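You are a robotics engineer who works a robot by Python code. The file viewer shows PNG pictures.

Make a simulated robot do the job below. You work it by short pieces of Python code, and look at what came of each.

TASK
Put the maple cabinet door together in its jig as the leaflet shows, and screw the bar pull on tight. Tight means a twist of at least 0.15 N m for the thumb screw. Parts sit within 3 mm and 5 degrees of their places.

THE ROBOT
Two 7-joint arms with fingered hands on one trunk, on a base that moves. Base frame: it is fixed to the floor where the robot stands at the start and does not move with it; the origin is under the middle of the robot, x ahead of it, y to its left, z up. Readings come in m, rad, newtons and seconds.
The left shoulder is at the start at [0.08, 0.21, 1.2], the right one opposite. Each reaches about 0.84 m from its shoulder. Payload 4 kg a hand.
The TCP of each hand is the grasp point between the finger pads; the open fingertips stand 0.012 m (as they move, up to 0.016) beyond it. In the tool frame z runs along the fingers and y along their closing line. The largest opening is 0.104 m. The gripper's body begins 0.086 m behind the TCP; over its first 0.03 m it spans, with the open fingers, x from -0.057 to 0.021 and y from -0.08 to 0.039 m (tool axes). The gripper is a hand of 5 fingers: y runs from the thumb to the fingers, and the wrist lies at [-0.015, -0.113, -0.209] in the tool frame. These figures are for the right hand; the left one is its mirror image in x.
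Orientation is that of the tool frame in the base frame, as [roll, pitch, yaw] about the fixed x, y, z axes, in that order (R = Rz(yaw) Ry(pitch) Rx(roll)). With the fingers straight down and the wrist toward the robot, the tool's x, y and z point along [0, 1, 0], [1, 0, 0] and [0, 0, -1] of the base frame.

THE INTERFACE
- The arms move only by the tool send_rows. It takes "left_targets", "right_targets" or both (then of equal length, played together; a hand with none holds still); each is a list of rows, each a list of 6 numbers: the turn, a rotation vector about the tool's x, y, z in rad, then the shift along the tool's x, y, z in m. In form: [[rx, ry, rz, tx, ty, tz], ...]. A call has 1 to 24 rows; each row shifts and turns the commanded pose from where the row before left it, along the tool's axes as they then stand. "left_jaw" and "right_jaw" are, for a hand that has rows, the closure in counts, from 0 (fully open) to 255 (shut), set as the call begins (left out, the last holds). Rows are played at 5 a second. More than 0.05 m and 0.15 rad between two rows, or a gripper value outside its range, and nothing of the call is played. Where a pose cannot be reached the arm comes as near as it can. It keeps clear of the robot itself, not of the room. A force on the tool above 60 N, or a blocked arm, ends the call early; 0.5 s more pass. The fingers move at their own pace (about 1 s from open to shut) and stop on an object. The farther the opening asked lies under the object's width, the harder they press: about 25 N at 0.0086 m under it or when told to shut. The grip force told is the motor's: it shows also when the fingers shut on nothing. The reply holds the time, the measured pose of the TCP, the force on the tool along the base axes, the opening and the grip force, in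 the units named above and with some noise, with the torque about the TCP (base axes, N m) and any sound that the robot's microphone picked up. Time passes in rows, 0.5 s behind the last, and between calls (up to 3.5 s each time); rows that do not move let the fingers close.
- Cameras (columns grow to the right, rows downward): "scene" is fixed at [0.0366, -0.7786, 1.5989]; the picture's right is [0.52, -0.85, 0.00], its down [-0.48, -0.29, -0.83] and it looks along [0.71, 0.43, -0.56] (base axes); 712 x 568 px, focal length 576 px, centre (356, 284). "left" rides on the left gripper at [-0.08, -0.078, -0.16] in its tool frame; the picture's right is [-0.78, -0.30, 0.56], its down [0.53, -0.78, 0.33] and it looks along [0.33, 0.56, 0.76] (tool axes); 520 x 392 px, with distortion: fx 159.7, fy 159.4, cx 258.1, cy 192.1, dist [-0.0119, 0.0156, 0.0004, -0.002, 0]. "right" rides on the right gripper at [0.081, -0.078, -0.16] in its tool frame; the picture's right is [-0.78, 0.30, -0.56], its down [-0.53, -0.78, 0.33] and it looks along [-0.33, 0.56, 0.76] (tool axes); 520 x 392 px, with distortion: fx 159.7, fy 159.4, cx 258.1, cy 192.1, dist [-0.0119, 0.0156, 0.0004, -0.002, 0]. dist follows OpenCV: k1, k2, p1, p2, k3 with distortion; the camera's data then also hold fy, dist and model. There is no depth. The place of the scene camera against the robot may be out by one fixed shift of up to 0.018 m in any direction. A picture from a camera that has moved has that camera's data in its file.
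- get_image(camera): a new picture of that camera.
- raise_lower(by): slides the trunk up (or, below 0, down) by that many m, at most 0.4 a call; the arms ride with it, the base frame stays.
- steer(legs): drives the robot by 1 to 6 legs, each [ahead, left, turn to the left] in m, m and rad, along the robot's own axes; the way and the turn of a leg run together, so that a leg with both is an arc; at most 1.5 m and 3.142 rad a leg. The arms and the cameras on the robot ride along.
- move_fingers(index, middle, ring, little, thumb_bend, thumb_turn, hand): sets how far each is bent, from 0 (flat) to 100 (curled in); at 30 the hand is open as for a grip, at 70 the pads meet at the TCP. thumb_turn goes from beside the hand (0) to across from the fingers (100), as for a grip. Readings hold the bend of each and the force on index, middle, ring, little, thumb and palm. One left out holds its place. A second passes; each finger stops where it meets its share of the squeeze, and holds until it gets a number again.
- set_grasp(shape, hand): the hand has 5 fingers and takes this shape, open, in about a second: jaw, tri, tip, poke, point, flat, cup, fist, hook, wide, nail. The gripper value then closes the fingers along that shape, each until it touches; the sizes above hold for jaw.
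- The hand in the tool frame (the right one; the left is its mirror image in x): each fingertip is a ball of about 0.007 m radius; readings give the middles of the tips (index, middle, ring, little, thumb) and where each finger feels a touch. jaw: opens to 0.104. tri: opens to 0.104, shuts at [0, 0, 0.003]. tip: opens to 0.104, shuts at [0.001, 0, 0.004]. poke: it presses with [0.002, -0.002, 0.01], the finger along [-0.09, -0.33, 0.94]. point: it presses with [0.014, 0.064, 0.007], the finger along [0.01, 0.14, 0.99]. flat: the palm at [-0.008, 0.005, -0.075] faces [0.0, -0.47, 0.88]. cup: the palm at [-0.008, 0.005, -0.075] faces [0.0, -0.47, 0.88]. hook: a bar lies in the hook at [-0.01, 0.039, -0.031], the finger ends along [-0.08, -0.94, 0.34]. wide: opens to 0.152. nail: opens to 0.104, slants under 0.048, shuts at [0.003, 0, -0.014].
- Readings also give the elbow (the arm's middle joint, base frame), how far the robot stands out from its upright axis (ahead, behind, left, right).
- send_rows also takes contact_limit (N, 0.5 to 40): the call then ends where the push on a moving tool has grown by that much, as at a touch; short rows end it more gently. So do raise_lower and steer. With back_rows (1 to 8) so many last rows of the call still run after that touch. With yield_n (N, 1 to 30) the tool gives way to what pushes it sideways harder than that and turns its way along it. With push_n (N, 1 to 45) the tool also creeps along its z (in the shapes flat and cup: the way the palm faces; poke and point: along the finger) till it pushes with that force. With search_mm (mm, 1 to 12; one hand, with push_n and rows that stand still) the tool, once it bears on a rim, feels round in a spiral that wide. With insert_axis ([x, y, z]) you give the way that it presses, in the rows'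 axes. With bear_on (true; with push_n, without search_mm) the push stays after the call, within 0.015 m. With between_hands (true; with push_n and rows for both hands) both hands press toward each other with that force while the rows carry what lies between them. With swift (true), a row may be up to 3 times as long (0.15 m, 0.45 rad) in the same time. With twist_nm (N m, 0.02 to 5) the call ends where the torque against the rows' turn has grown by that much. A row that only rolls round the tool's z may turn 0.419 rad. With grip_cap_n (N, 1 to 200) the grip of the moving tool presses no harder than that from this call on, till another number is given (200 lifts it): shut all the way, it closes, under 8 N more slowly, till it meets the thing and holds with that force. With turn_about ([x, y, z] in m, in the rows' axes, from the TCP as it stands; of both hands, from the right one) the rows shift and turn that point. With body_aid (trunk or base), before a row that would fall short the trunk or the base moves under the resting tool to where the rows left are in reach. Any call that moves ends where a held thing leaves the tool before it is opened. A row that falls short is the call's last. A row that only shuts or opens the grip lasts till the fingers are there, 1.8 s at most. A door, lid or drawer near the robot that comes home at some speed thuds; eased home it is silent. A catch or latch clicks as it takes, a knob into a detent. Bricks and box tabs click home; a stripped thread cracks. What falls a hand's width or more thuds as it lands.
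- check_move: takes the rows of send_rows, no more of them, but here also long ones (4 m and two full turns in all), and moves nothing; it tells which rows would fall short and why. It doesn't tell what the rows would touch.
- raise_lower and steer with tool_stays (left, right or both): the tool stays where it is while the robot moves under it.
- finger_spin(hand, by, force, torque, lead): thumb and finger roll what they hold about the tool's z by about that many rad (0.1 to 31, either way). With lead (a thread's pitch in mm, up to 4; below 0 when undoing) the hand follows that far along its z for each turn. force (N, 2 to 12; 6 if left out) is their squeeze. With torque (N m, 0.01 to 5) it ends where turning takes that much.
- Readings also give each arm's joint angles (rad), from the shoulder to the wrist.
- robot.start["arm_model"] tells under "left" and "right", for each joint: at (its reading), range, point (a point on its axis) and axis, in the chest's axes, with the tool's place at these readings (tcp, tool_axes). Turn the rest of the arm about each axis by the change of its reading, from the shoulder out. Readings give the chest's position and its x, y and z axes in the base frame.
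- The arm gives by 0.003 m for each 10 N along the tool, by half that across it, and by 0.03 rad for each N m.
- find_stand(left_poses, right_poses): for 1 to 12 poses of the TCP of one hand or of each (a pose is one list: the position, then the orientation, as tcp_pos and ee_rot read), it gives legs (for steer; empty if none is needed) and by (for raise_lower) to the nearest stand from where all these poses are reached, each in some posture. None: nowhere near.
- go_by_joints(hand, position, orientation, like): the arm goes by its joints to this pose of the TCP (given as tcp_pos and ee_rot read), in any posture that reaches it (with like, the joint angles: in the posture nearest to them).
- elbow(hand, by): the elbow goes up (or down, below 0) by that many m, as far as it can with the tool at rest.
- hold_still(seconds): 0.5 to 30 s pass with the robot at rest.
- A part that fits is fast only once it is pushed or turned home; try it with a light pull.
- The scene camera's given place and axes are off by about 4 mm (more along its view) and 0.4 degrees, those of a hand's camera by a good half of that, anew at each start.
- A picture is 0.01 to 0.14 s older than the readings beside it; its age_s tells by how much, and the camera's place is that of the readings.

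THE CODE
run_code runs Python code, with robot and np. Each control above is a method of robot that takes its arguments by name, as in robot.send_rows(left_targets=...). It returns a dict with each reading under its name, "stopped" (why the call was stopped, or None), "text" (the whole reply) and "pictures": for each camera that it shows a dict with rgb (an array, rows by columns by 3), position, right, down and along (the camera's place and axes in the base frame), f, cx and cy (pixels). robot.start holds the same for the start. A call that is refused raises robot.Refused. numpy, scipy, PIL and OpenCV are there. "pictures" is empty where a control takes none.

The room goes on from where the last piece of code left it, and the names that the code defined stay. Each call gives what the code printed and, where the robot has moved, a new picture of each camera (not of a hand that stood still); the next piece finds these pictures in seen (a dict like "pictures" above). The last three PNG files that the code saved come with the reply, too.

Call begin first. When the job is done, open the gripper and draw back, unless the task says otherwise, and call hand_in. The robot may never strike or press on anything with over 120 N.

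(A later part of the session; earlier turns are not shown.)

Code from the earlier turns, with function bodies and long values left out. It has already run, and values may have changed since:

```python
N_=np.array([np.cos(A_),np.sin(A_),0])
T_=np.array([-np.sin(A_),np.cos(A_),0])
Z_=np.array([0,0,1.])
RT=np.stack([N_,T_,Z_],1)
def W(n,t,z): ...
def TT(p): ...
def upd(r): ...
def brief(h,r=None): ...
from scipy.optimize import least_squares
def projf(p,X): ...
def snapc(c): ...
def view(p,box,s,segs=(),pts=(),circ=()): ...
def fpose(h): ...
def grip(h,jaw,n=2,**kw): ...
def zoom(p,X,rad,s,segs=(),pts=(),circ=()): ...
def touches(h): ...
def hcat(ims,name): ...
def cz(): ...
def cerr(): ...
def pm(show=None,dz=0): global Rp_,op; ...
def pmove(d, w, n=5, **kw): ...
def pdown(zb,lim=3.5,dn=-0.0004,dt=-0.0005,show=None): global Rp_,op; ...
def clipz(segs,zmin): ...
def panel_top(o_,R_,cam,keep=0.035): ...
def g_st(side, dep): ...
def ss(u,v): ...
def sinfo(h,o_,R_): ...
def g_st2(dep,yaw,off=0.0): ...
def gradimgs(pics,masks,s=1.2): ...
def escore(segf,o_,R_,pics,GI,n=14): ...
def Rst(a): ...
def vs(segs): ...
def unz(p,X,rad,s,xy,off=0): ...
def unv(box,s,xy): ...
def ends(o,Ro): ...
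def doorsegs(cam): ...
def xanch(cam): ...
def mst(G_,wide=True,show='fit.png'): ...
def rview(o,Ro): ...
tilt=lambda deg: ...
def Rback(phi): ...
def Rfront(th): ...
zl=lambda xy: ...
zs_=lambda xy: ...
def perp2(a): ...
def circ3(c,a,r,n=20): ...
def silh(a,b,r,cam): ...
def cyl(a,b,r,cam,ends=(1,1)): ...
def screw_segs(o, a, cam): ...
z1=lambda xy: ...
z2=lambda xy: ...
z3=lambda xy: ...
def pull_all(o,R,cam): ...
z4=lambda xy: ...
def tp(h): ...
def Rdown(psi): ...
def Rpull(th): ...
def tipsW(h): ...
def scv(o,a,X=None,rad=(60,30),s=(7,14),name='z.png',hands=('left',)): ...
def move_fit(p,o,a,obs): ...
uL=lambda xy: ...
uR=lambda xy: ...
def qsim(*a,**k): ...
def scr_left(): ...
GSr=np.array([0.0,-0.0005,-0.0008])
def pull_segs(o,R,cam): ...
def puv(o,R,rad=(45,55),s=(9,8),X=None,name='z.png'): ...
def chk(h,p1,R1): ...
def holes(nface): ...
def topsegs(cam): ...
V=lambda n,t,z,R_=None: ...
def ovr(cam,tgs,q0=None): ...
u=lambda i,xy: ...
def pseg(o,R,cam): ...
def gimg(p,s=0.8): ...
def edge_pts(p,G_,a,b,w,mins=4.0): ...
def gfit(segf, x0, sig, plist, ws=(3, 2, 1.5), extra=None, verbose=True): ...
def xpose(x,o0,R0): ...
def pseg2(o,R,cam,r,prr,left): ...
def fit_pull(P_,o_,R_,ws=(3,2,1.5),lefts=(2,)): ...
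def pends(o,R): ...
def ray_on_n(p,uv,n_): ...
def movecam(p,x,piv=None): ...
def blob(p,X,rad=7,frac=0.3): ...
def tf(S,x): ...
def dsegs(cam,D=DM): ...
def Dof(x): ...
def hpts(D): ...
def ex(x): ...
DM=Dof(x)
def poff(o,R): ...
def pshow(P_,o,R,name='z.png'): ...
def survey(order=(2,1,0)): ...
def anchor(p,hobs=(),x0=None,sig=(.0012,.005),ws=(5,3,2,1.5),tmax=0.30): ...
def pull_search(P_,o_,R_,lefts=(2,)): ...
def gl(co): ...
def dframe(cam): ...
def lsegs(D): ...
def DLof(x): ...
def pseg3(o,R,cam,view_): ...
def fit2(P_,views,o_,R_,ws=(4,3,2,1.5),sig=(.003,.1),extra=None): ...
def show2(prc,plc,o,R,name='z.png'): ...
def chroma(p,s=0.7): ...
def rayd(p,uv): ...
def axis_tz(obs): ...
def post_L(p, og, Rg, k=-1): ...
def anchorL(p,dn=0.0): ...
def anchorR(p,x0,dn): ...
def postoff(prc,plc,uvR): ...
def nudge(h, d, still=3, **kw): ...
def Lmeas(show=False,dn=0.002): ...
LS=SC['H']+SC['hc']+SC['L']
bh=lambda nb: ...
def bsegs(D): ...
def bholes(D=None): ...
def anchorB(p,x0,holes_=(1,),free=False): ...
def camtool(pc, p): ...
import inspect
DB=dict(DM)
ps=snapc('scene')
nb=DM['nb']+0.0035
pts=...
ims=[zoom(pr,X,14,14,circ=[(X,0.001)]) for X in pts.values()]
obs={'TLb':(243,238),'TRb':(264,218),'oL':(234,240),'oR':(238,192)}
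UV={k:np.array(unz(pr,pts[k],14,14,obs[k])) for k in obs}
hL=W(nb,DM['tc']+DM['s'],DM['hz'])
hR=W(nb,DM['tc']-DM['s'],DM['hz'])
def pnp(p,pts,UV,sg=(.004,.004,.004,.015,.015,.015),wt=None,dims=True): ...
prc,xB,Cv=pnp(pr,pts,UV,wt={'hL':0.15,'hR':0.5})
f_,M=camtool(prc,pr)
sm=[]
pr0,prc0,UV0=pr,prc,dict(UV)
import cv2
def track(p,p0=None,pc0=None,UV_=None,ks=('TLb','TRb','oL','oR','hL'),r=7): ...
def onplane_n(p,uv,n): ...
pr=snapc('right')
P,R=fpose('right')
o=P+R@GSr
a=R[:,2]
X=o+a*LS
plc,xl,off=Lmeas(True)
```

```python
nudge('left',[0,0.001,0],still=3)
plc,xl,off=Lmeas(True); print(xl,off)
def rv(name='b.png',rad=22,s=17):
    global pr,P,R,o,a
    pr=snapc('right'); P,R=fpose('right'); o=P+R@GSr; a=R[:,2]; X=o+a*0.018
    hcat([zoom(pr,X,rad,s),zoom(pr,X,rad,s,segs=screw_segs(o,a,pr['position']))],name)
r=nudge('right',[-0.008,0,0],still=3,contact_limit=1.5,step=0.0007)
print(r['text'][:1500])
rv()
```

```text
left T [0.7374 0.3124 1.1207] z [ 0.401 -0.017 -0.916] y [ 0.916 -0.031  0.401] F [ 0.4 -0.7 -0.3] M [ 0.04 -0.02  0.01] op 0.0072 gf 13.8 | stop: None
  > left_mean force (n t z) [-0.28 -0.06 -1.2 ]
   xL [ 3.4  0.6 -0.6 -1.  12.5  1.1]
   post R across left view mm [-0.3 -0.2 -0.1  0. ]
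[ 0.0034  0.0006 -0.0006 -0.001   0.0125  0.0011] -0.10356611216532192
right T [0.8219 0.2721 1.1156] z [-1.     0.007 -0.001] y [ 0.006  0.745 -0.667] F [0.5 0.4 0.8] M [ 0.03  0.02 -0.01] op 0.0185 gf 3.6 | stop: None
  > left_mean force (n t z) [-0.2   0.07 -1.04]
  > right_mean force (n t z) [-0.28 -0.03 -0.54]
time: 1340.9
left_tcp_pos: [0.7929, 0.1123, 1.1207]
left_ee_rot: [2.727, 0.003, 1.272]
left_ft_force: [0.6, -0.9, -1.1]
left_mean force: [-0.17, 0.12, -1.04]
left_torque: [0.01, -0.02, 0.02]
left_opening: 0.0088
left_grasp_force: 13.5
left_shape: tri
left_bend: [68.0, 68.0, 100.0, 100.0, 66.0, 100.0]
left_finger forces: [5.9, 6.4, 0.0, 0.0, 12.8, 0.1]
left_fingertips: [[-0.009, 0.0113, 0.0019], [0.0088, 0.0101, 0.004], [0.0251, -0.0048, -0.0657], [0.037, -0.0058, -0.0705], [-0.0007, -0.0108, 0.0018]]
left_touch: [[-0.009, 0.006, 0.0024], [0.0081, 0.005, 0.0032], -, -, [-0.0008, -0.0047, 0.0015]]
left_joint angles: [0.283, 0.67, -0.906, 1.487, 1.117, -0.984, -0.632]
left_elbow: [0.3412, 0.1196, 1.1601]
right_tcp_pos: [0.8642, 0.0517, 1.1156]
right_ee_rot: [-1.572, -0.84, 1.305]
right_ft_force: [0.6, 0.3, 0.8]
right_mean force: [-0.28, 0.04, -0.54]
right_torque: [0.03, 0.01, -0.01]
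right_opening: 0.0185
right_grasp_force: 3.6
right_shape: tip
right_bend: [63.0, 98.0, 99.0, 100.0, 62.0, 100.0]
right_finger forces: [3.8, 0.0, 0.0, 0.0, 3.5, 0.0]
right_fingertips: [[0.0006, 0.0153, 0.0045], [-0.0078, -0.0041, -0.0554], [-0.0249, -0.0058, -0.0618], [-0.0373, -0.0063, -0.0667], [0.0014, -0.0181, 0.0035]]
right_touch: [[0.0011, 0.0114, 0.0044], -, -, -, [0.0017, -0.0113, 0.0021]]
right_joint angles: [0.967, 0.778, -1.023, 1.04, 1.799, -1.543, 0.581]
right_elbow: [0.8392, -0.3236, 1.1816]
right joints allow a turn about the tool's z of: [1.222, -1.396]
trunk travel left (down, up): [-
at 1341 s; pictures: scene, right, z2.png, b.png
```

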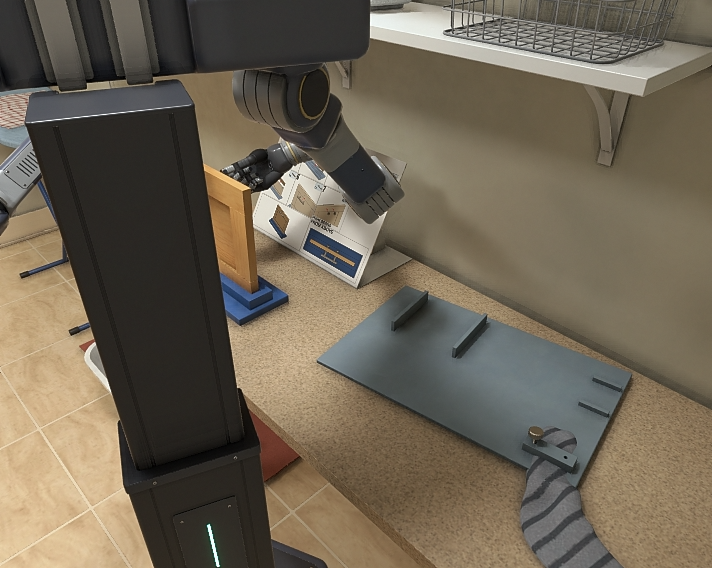

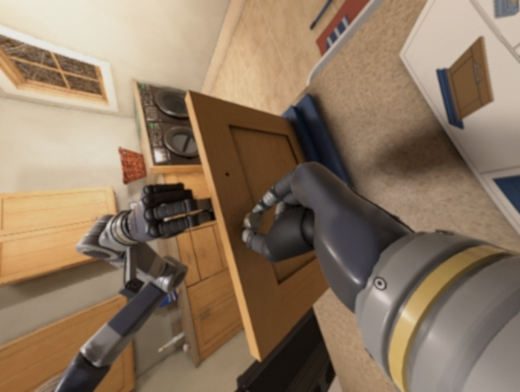

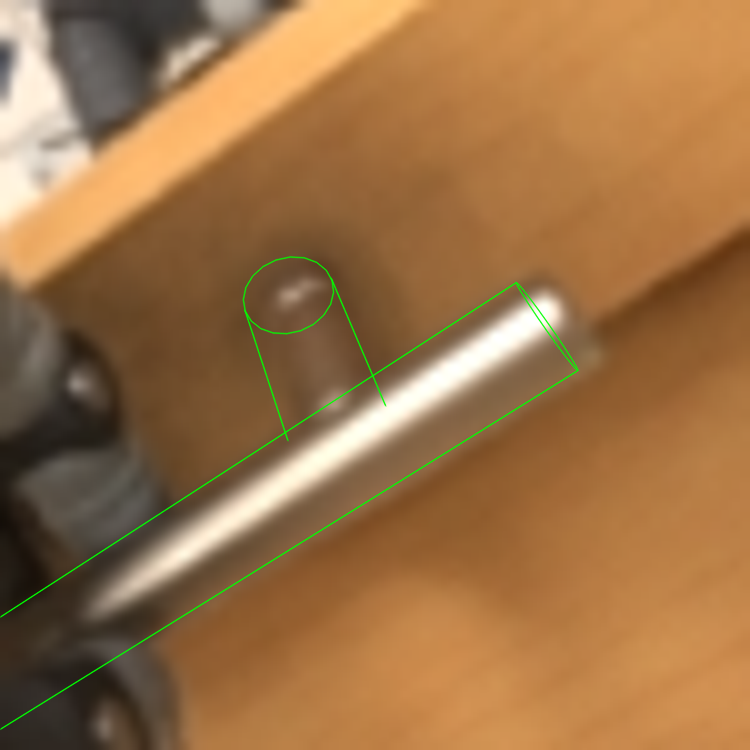

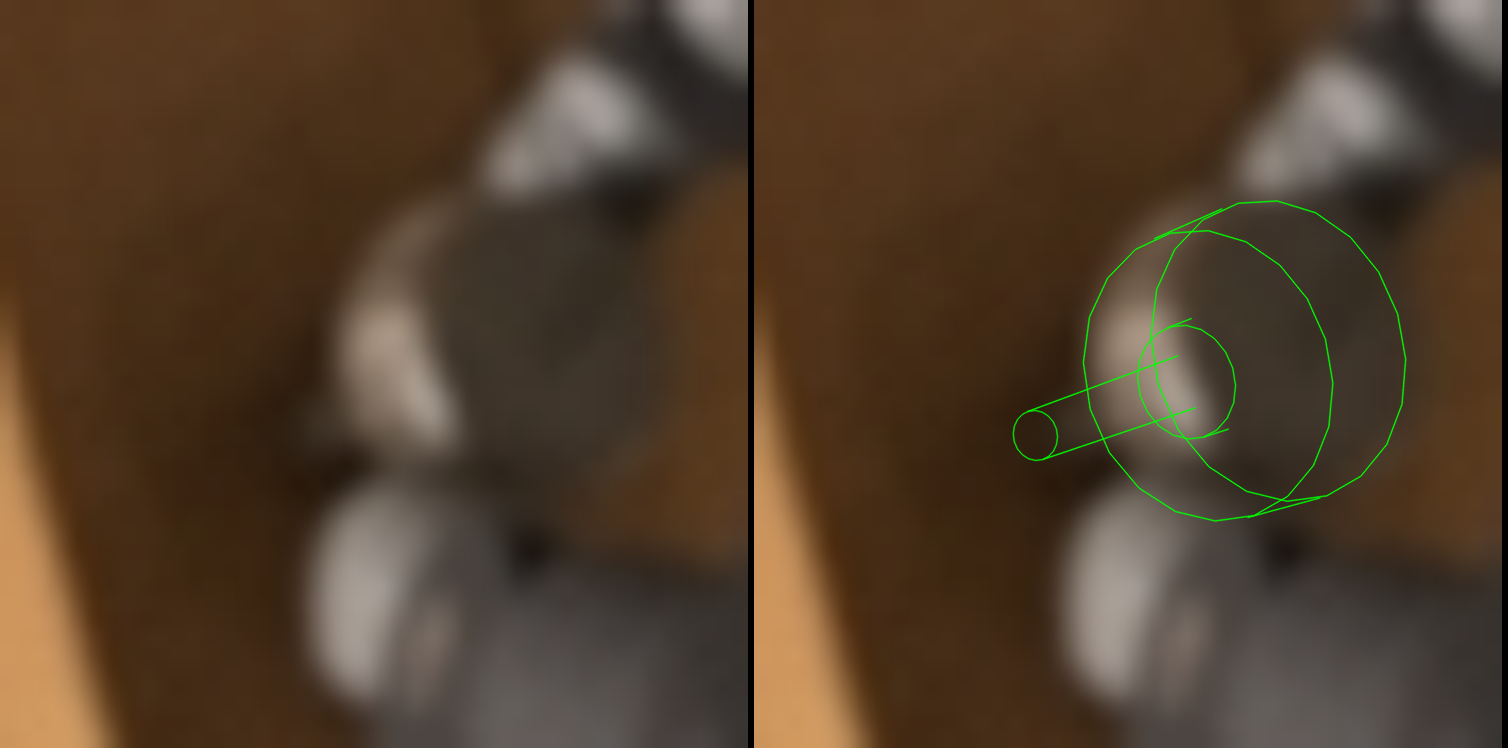

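```python
for k in range(3):
    r=nudge('right',[-0.004,0,0],still=3,contact_limit=1.5,step=0.0007)
    print('   ',r['right_finger forces'],r['right_touch'][0],r['right_touch'][4])
    if r['stopped']: break
rv()
plc,xl,off=Lmeas(True); print(xl,off)
```

```text
right T [0.8173 0.2711 1.1155] z [-1.     0.007 -0.001] y [ 0.006  0.745 -0.667] F [-0.1  0.4 -1.5] M [ 0.01 -0.05  0.06] op 0.0182 gf 3.4 | stop: None
  > left_mean force (n t z) [-0.14  0.03 -0.83]
    [3.5, 0.0, 0.1, 0.0, 3.3, 0.0] [0.0012, 0.0106, 0.0043] [0.0014, -0.0112, 0.0032]
right T [0.8131 0.2718 1.1164] z [-1.     0.008 -0.001] y [ 0.006  0.744 -0.668] F [-0.2 -0.4  0. ] M [0.01 0.03 0.02] op 0.0182 gf 3.9 | stop: None
  > left_mean force (n t z) [-0.29  0.07 -0.81]
    [3.7, 0.0, 0.0, 0.1, 3.3, 0.1] [0.001, 0.011, 0.004] [0.0028, -0.0111, 0.0027]
right T [0.8086 0.2704 1.1156] z [-1.     0.005 -0.001] y [ 0.005  0.745 -0.667] F [-1.   0.2 -1. ] M [-0.03  0.03  0.01] op 0.0182 gf 3.1 | stop: None
  > left_mean force (n t z) [ 0.08  0.22 -1.28]
    [3.7, 0.0, 0.0, 0.0, 3.3, 0.0] [0.0018, 0.0115, 0.0042] [0.002, -0.0105, 0.0025]
   xL [ 3.4  0.5 -0.6 -0.9 13.   1.5]
   post R across left view mm [0.3 0.5 0.8 0.8]
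[ 0.0034  0.0005 -0.0006 -0.0009  0.013   0.0015] 0.7223590102910268
at 1347 s; pictures: scene, right, b.png, z2.png
```

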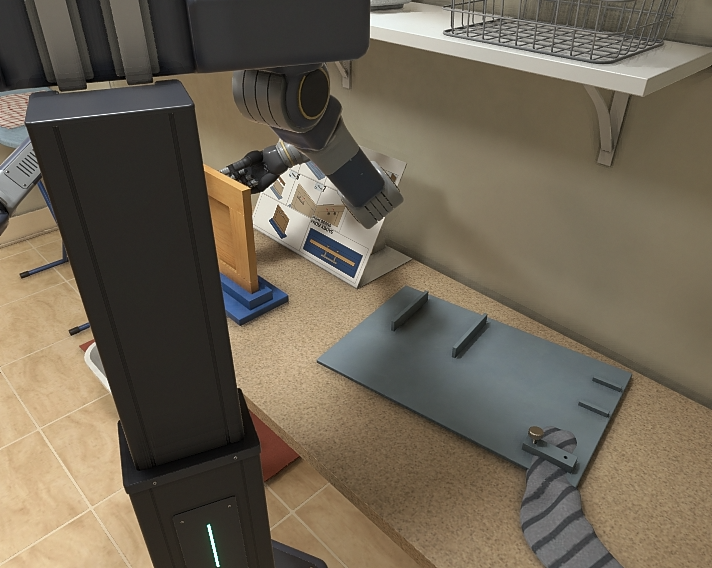

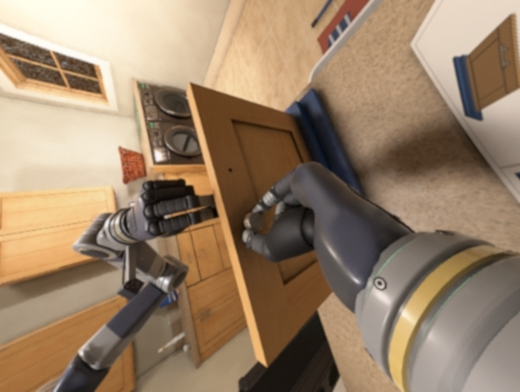

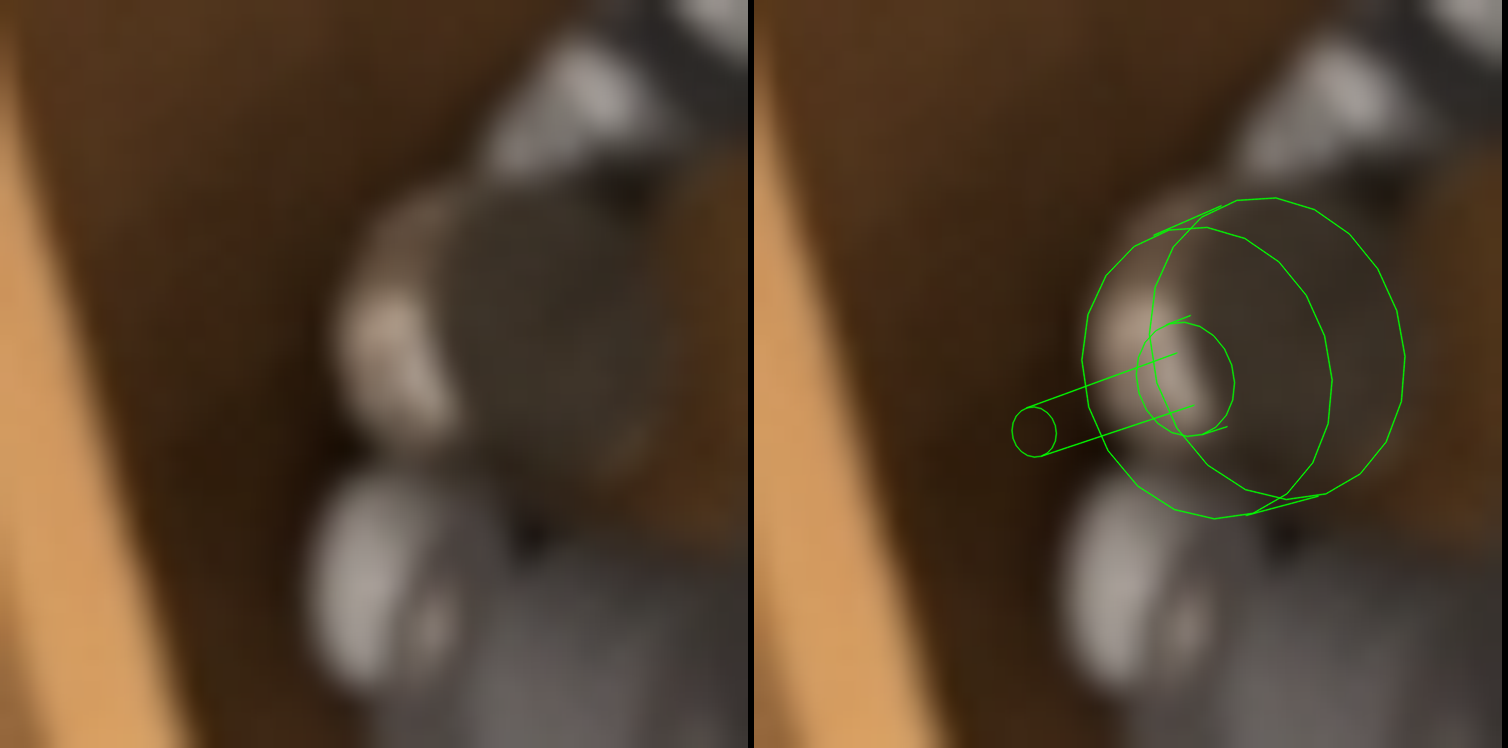

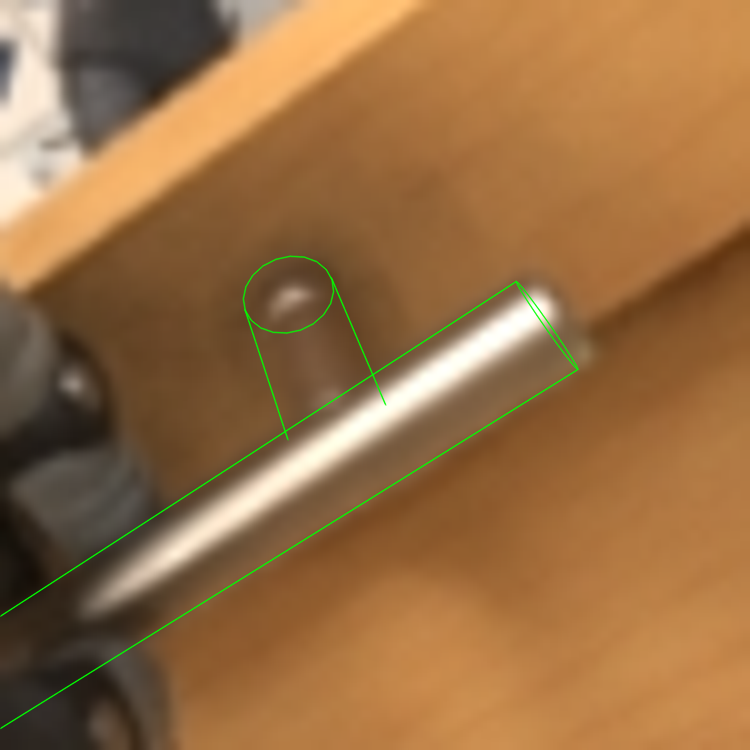

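```python
def mf(r):
    return {h:np.round(RT.T@np.array(r[h+'_mean force']),2) for h in('left','right') if h+'_mean force' in r}
def hs(s=1.0):
    r=upd(robot.hold_still(seconds=s)); m=mf(r)
    print('   hold: L',m.get('left'),'R',m.get('right'),'Rn %.4f'%TT(np.array(r['right_tcp_pos']))[0],'ff',r['right_finger forces'][0],r['right_finger forces'][4], 'Lff',[r['left_finger forces'][i] for i in(0,1,4)]); return r
r=hs(1.0)
for k in range(4):
    r=nudge('right',[-0.0013,0,0],still=1,contact_limit=2.0,step=0.0005)
    st=r['stopped']
    r=hs(1.0)
    if st or mf(r)['right'][0]>0.8: break
rv()
plc,xl,off=Lmeas(True); print(xl,off)
```

```text
hold: L [-0.14  0.14 -1.27] R [-0.17 -0.03 -0.47] Rn 0.8086 ff 3.6 3.3 Lff [5.4, 5.9, 11.8]
right T [0.8083 0.2704 1.1158] z [-1.     0.005 -0.   ] y [ 0.004  0.745 -0.667] F [ 0.5 -1.  -0.2] M [ 0.03 -0.04  0.01] op 0.0182 gf 4.4 | stop: None
   hold: L [-0.34 -0.29 -1.34] R [ 0.24  0.16 -0.24] Rn 0.8082 ff 3.5 3.3 Lff [5.6, 6.2, 12.3]
right T [0.8063 0.2707 1.1158] z [-1.     0.005 -0.   ] y [ 0.004  0.745 -0.667] F [-0.2  1.8 -0.2] M [ 0.    0.   -0.03] op 0.0182 gf 4.1 | stop: None
   hold: L [-0.2  -0.07 -1.35] R [-0.05 -0.29 -0.37] Rn 0.8063 ff 3.6 3.3 Lff [5.8, 6.1, 12.5]
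right T [0.8056 0.2715 1.1159] z [-1.     0.008 -0.   ] y [ 0.006  0.744 -0.668] F [-0.3 -0.8 -0.7] M [ 0.    0.02 -0.02] op 0.0182 gf 4.1 | stop: None
   hold: L [-0.31 -0.04 -1.28] R [ 0.12  0.36 -0.3 ] Rn 0.8056 ff 3.5 3.2 Lff [5.8, 6.3, 12.6]
right T [0.8052 0.2711 1.115 ] z [-1.     0.007  0.001] y [ 0.005  0.745 -0.667] F [ 0.2 -1.2 -0.9] M [-0.02 -0.04 -0.01] op 0.0182 gf 3.8 | stop: None
   hold: L [-0.07 -0.28 -1.41] R [-0.45  0.32 -0.64] Rn 0.8053 ff 4.0 3.1 Lff [5.8, 6.5, 12.4]
   xL [ 3.1  0.6 -0.3 -0.5 13.9  2.4]
   post R across left view mm [0.1 0.4 0.6 0.5]
[ 0.0031  0.0006 -0.0003 -0.0005  0.0139  0.0024] 0.5054965007238049
at 1356 s; pictures: scene, right, b.png, z2.png
```

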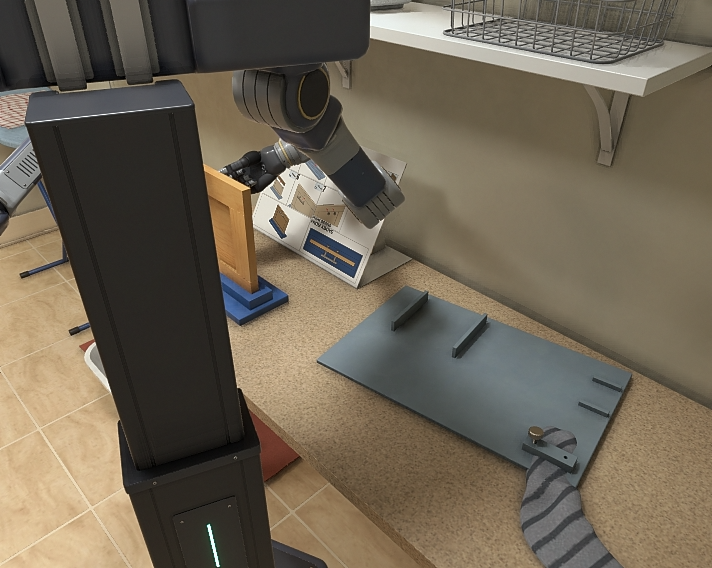

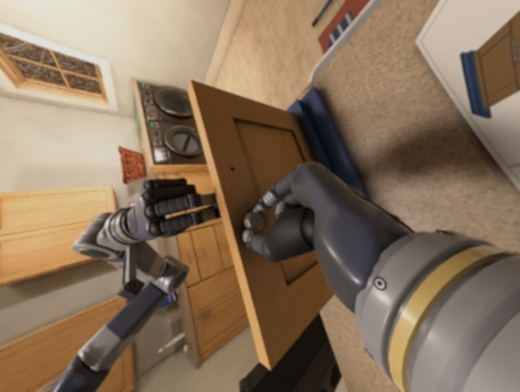

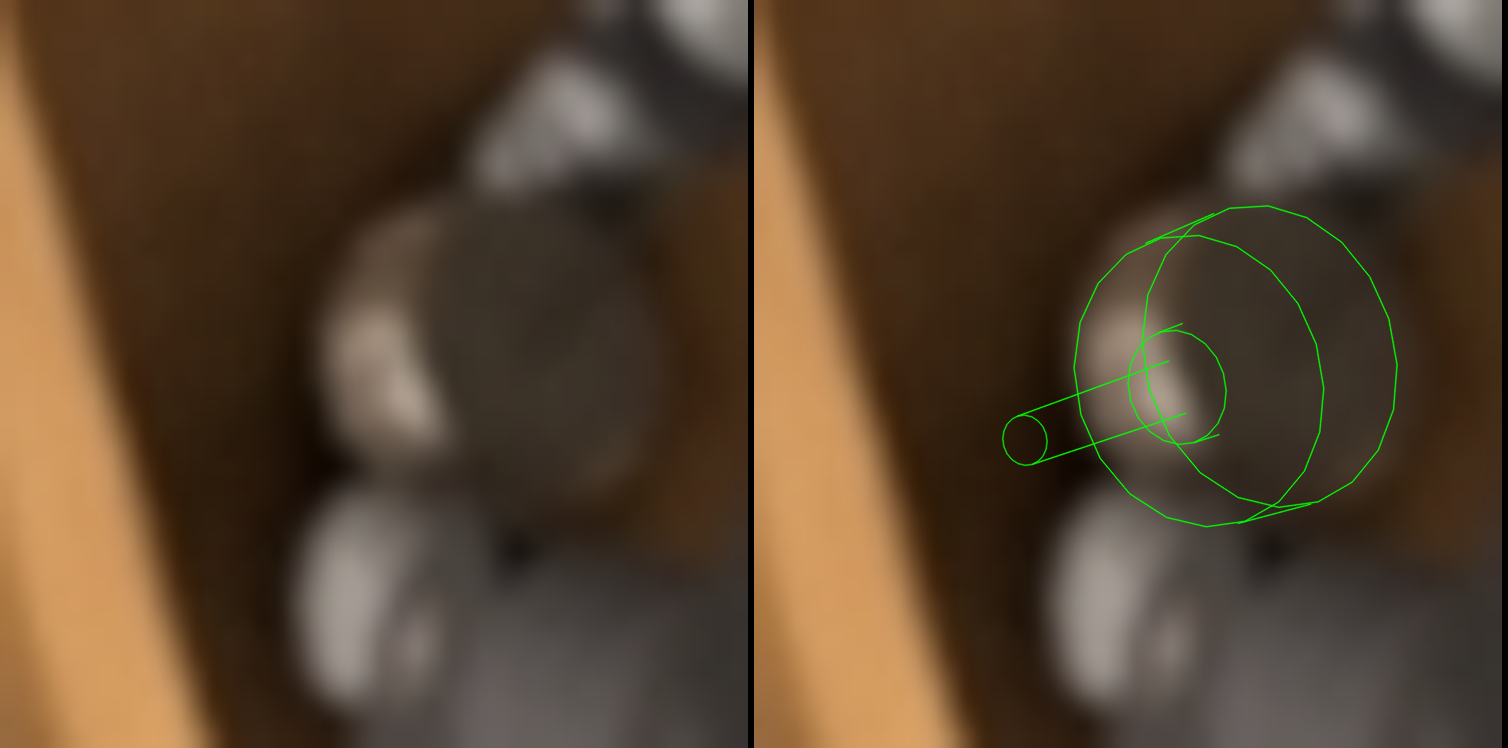

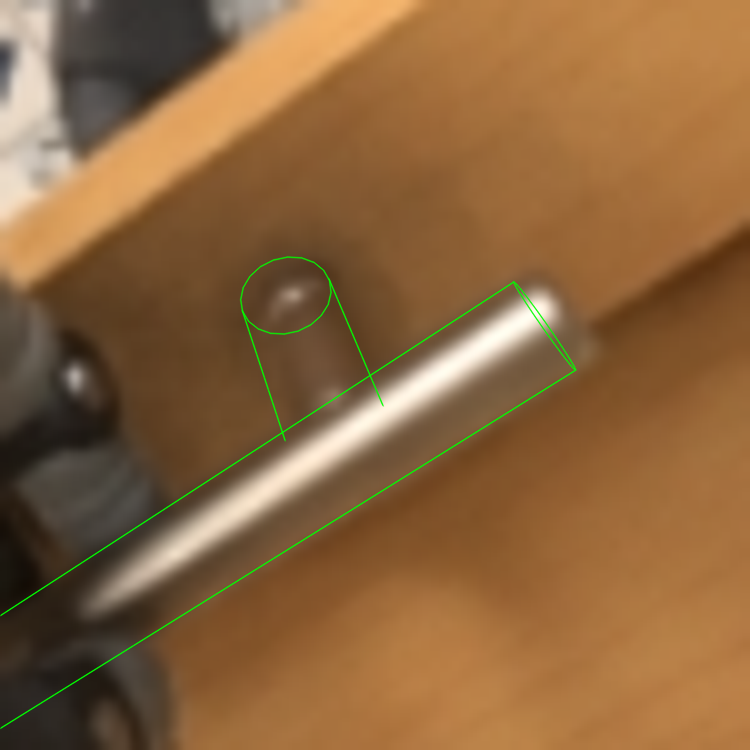

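```python
ims=[]
def lz(): 
    p=snapc('left'); return view(p,(265,170,325,220),8)
ims.append(lz())
for k in range(3):
    r=nudge('right',[-0.0012,0,0],still=1,contact_limit=2.0,step=0.0005)
    st=r['stopped']
    r=hs(1.0); ims.append(lz())
    if st or mf(r)['right'][0]>0.8: break
rv()
hcat(ims,'c.png')
plc,xl,off=Lmeas(False); print(xl,off)
```

```text
right T [0.8047 0.2712 1.1151] z [-1.     0.007  0.001] y [ 0.005  0.745 -0.667] F [ 0.7  0.4 -0.7] M [ 0.    0.   -0.01] op 0.0182 gf 3.8 | stop: None
   hold: L [-0.67 -0.13 -1.46] R [ 0.38 -0.04 -1.06] Rn 0.8047 ff 3.8 3.3 Lff [5.2, 6.2, 12.1]
right T [0.8027 0.271  1.115 ] z [-1.     0.008 -0.001] y [ 0.006  0.745 -0.667] F [ 0.5 -0.3 -0.1] M [-0.01 -0.02 -0.02] op 0.0182 gf 3.6 | stop: None
   hold: L [-1.22  0.09 -1.46] R [ 1.22 -0.47 -0.73] Rn 0.8028 ff 3.9 3.4 Lff [4.8, 6.1, 12.6]
   xL [ 2.5  0.5 -0.2  0.4 11.8  2.1]
   post R across left view mm [0.1 0.6 0.5 0.5]
[ 0.0025  0.0005 -0.0002  0.0004  0.0118  0.0021] 0.5346961058935994
at 1360 s; pictures: scene, b.png, c.png
```

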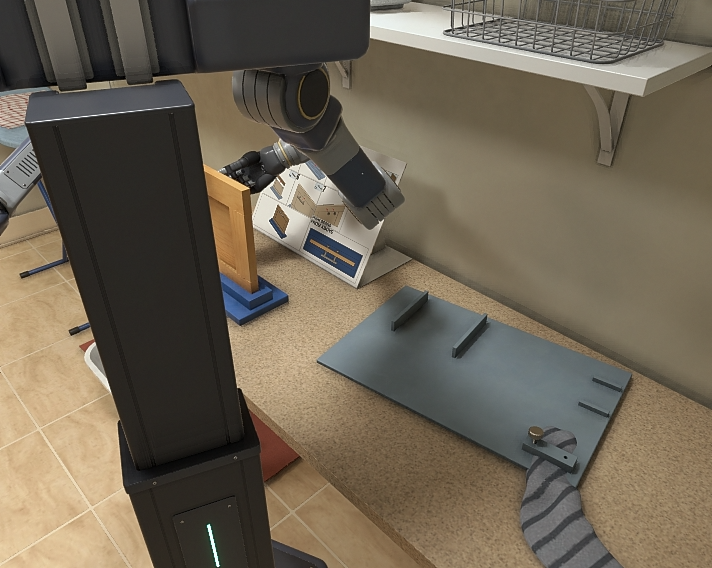

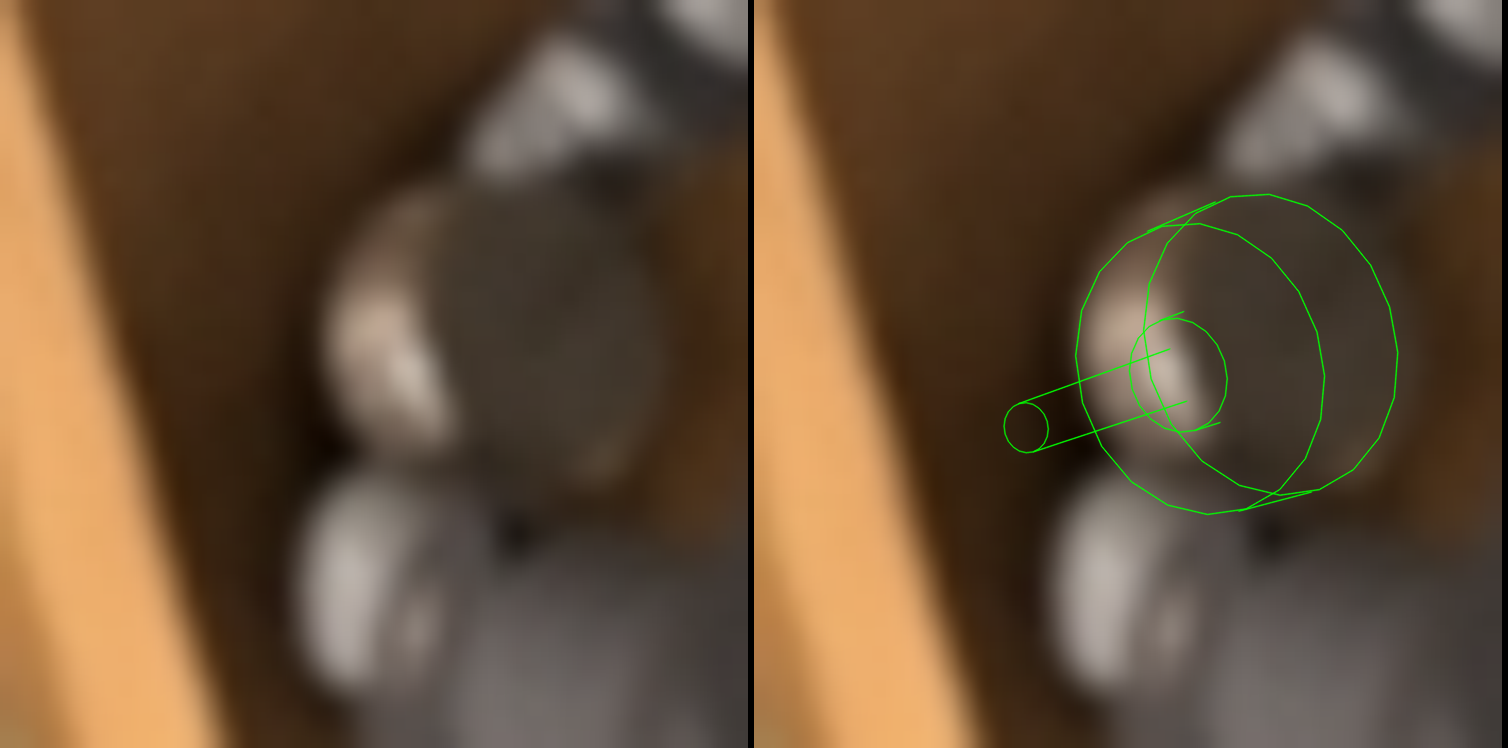

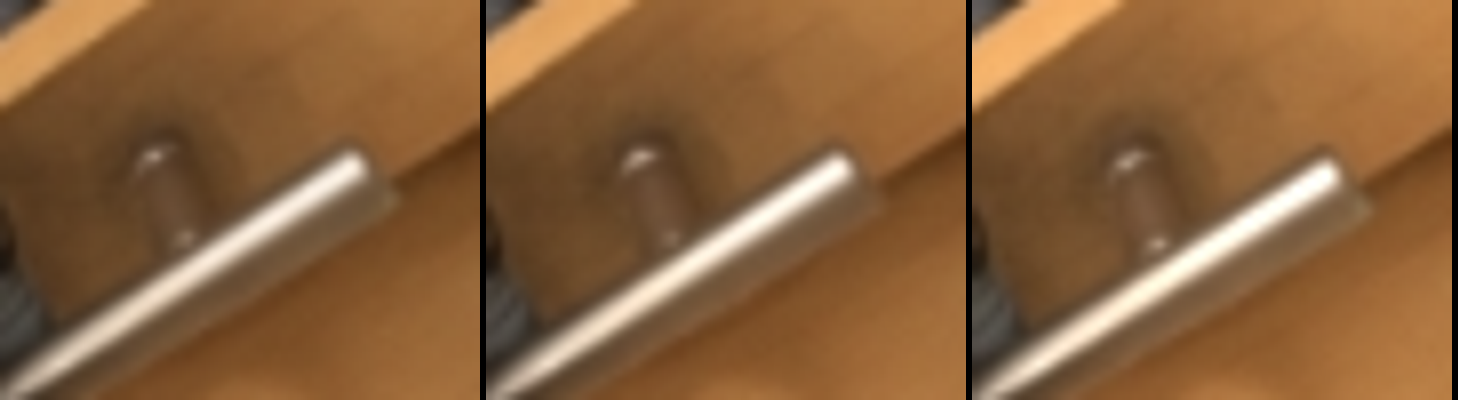

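```python
r=upd(robot.finger_spin(hand='right',by=4.0,force=5,torque=0.06,lead=0.7))
print(r['text'][:3000]); 
brief('right')
r=hs(1.0)
rv(); ims=[lz()]; hcat(ims,'c.png')
plc,xl,off=Lmeas(False); print(xl,off)
```

```text
time: 1375.0
left_tcp_pos: [0.7929, 0.1123, 1.1207]
left_ee_rot: [2.728, 0.004, 1.275]
left_ft_force: [0.0, -0.8, -1.6]
left_torque: [0.01, 0.0, -0.01]
left_opening: 0.0072
left_grasp_force: 14.0
left_shape: tri
left_bend: [69.0, 69.0, 100.0, 100.0, 67.0, 100.0]
left_finger forces: [5.7, 5.8, 0.1, 0.1, 12.2, 0.0]
left_fingertips: [[-0.0085, 0.0092, 0.0041], [0.0085, 0.0086, 0.0036], [0.0251, -0.0048, -0.0657], [0.037, -0.0058, -0.0705], [0.0001, -0.0124, 0.0036]]
left_touch: [[-0.0093, 0.0051, 0.0031], [0.0073, 0.004, 0.0027], -, -, [0.0005, -0.007, 0.0023]]
left_joint angles: [0.283, 0.67, -0.906, 1.487, 1.117, -0.984, -0.632]
left_elbow: [0.3426, 0.1191, 1.1591]
right_tcp_pos: [0.8451, 0.0554, 1.1151]
right_ee_rot: [-1.572, -0.839, 1.305]
right_ft_force: [-0.9, -1.3, 0.2]
right_torque: [-0.02, 0.01, 0.01]
right_opening: 0.0251
right_grasp_force: 0.0
right_shape: tip
right_bend: [61.0, 93.0, 95.0, 96.0, 63.0, 100.0]
right_finger forces: [0.1, 0.0, 0.1, 0.0, 0.1, 0.1]
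right_fingertips: [[0.0056, 0.0194, 0.0047], [-0.0081, -0.004, -0.0472], [-0.0246, -0.0062, -0.0545], [-0.0354, -0.0076, -0.0616], [-0.006, -0.0196, 0.0031]]
right_joint angles: [0.99, 0.745, -1.061, 1.119, 1.789, -1.504, 0.621]
right_elbow: [0.827, -0.3251, 1.1728]
trunk travel left (down, up): [-0.775, 0.065]
robot x, y, heading: [0.4149, -0.24, 0.94]
stands out: [0.56, 0.27, 0.344, 0.45]
chest position: [0.4221, -0.2385, 1.4012]
chest axes: [[0.5898, 0.8076, -0.0027], [-0.8076, 0.5898, 0.0008], [0.0023, 0.0017, 1.0]]
fingers rolled: 4.049
strokes: 7
right T [0.8025 0.2708 1.1151] z [-1.     0.007 -0.001] y [ 0.006  0.744 -0.668] F [-0.5 -1.5  0.2] M [-0.02  0.    0.01] op 0.0251 gf 0.0 | stop: None
   hold: L [-0.31 -0.44 -1.13] R [-0.19  0.24 -0.08] Rn 0.8024 ff 0.0 0.0 Lff [5.2, 6.4, 12.3]
   xL [ 2.4  0.6 -0.3 -0.1  7.9  2.4]
   post R across left view mm [-0.4 -0.3 -0.   0.1]
[ 0.0024  0.0006 -0.0003 -0.0001  0.0079  0.0024] -0.08116013511057384
at 1376 s; pictures: scene, right, b.png, c.png
```

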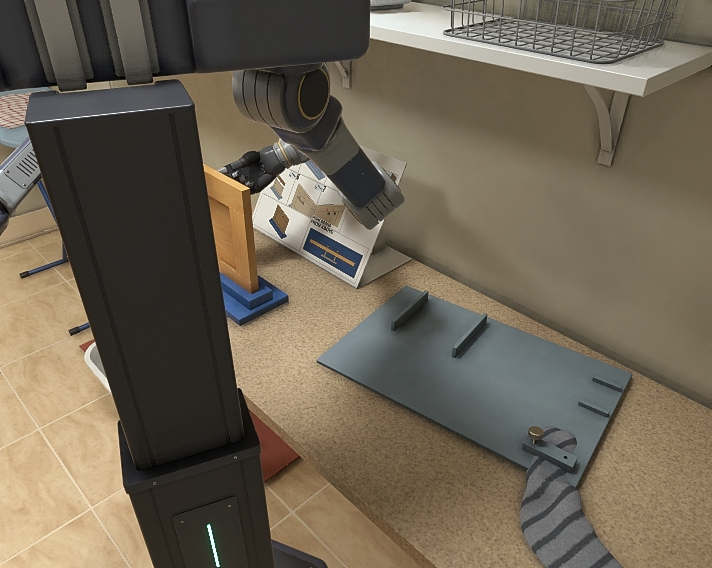

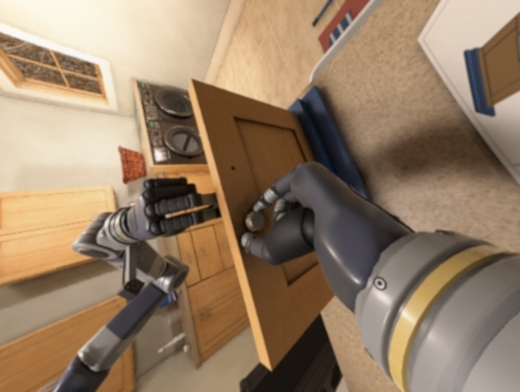

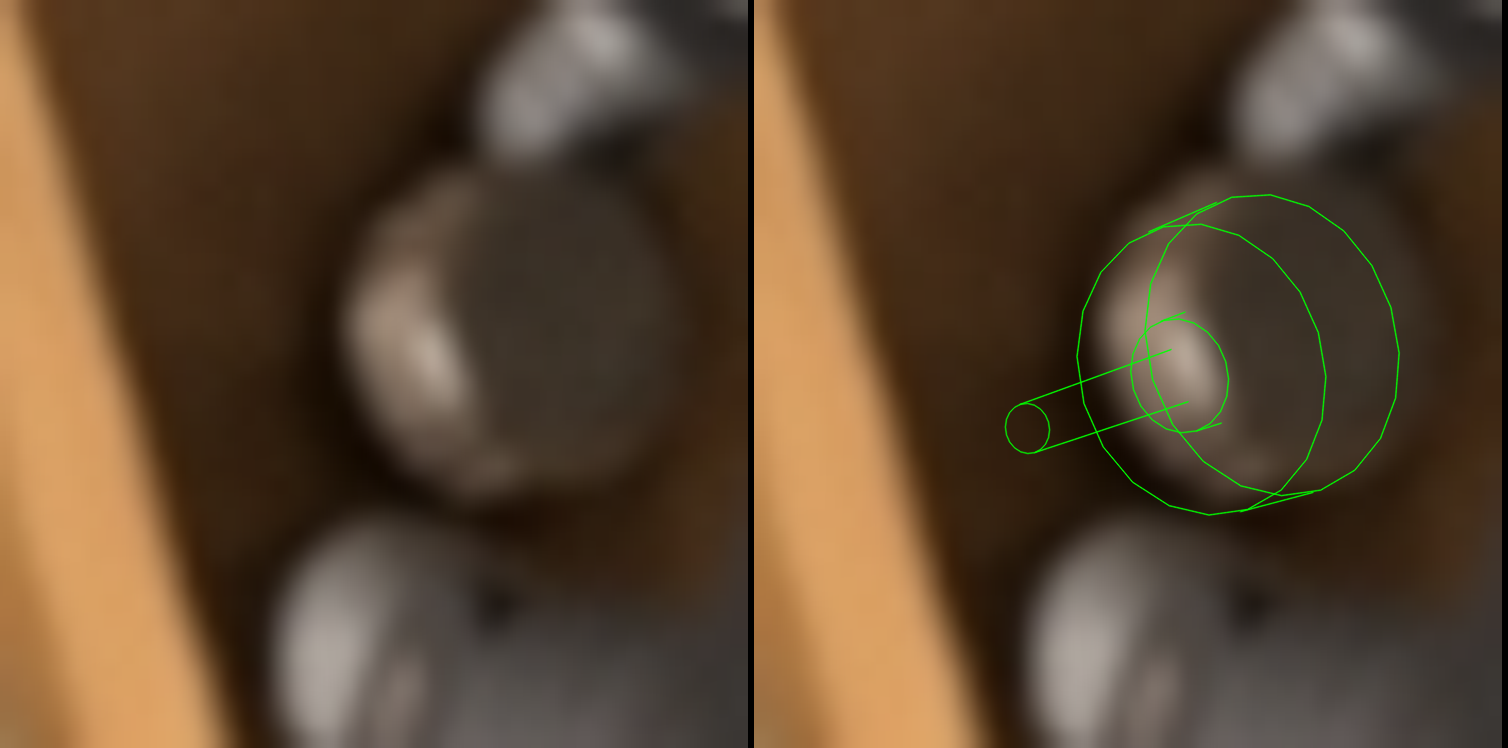

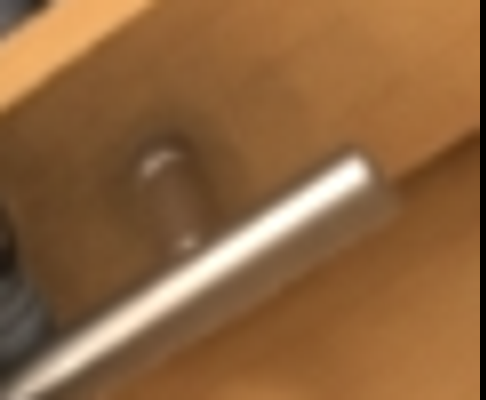

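```python
nudge('right',[0.001,0.001,0],still=1,step=0.001)
r=grip('right',255,4,grip_cap_n=5); touches('right'); print(r['right_touch'] if r and 'right_touch' in r else None)
r=hs(1.0); print(r.get('right_touch'))
ims=[lz()]
for k in range(3):
    r=nudge('right',[0.001,0,0],still=1,contact_limit=2.0,step=0.0005)
    st=r['stopped']
    r=hs(1.0); ims.append(lz())
    if st or mf(r)['right'][0]<-0.9: break
rv(); hcat(ims,'c.png')
```

```text
right T [0.8019 0.2731 1.1157] z [-1.     0.006 -0.001] y [ 0.006  0.744 -0.668] F [0.1 0.8 0.2] M [-0.02  0.03  0.01] op 0.0266 gf 0.0 | stop: None
right T [0.8017 0.2732 1.1157] z [-1.     0.006 -0.001] y [ 0.006  0.744 -0.668] F [-0.6  1.2  0.1] M [-0.02  0.    0.  ] op 0.0172 gf 4.9 | stop: None
  > left_mean force (n t z) [ 0.09 -0.18 -1.14]
  fingers [5.4, 0.1, 0.0, 0.0, 5.0, 0.1] bend [63.0, 98.0, 100.0, 100.0, 63.0, 100.0] tips [[0.6, 14.9, 3.9], [-8.6, -3.6, -54.0], [-25.1, -7.3, -63.2], [-36.5, -7.0, -67.9], [0.4, -16.9, 3.5]]
[[0.0012, 0.0093, 0.0048], None, None, None, [-0.0008, -0.011, 0.0025]]
   hold: L [-0.02 -0.48 -1.23] R [-0.29  0.07  0.24] Rn 0.8017 ff 5.3 4.9 Lff [5.3, 6.6, 12.1]
[[0.001, 0.01, 0.0039], None, None, None, [0.0004, -0.011, 0.0033]]
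right T [0.8022 0.2734 1.1158] z [-1.     0.007 -0.001] y [ 0.007  0.744 -0.668] F [-0.2  0.4 -0.1] M [-0.01 -0.02 -0.01] op 0.0169 gf 5.0 | stop: None
   hold: L [ 0.7  -0.37 -1.39] R [-0.67  0.21 -0.07] Rn 0.8022 ff 5.3 4.8 Lff [5.3, 6.6, 11.8]
right T [0.8045 0.2728 1.1149] z [-1.     0.007 -0.001] y [ 0.007  0.744 -0.668] F [-1.7  0.9  0.7] M [ 0.   -0.05 -0.01] op 0.0169 gf 4.6 | stop: None
   hold: L [ 1.6  -0.96 -1.05] R [-2.1   1.   -0.02] Rn 0.8044 ff 5.5 4.3 Lff [6.0, 7.1, 11.9]
at 1383 s; pictures: scene, right, b.png, c.png
```

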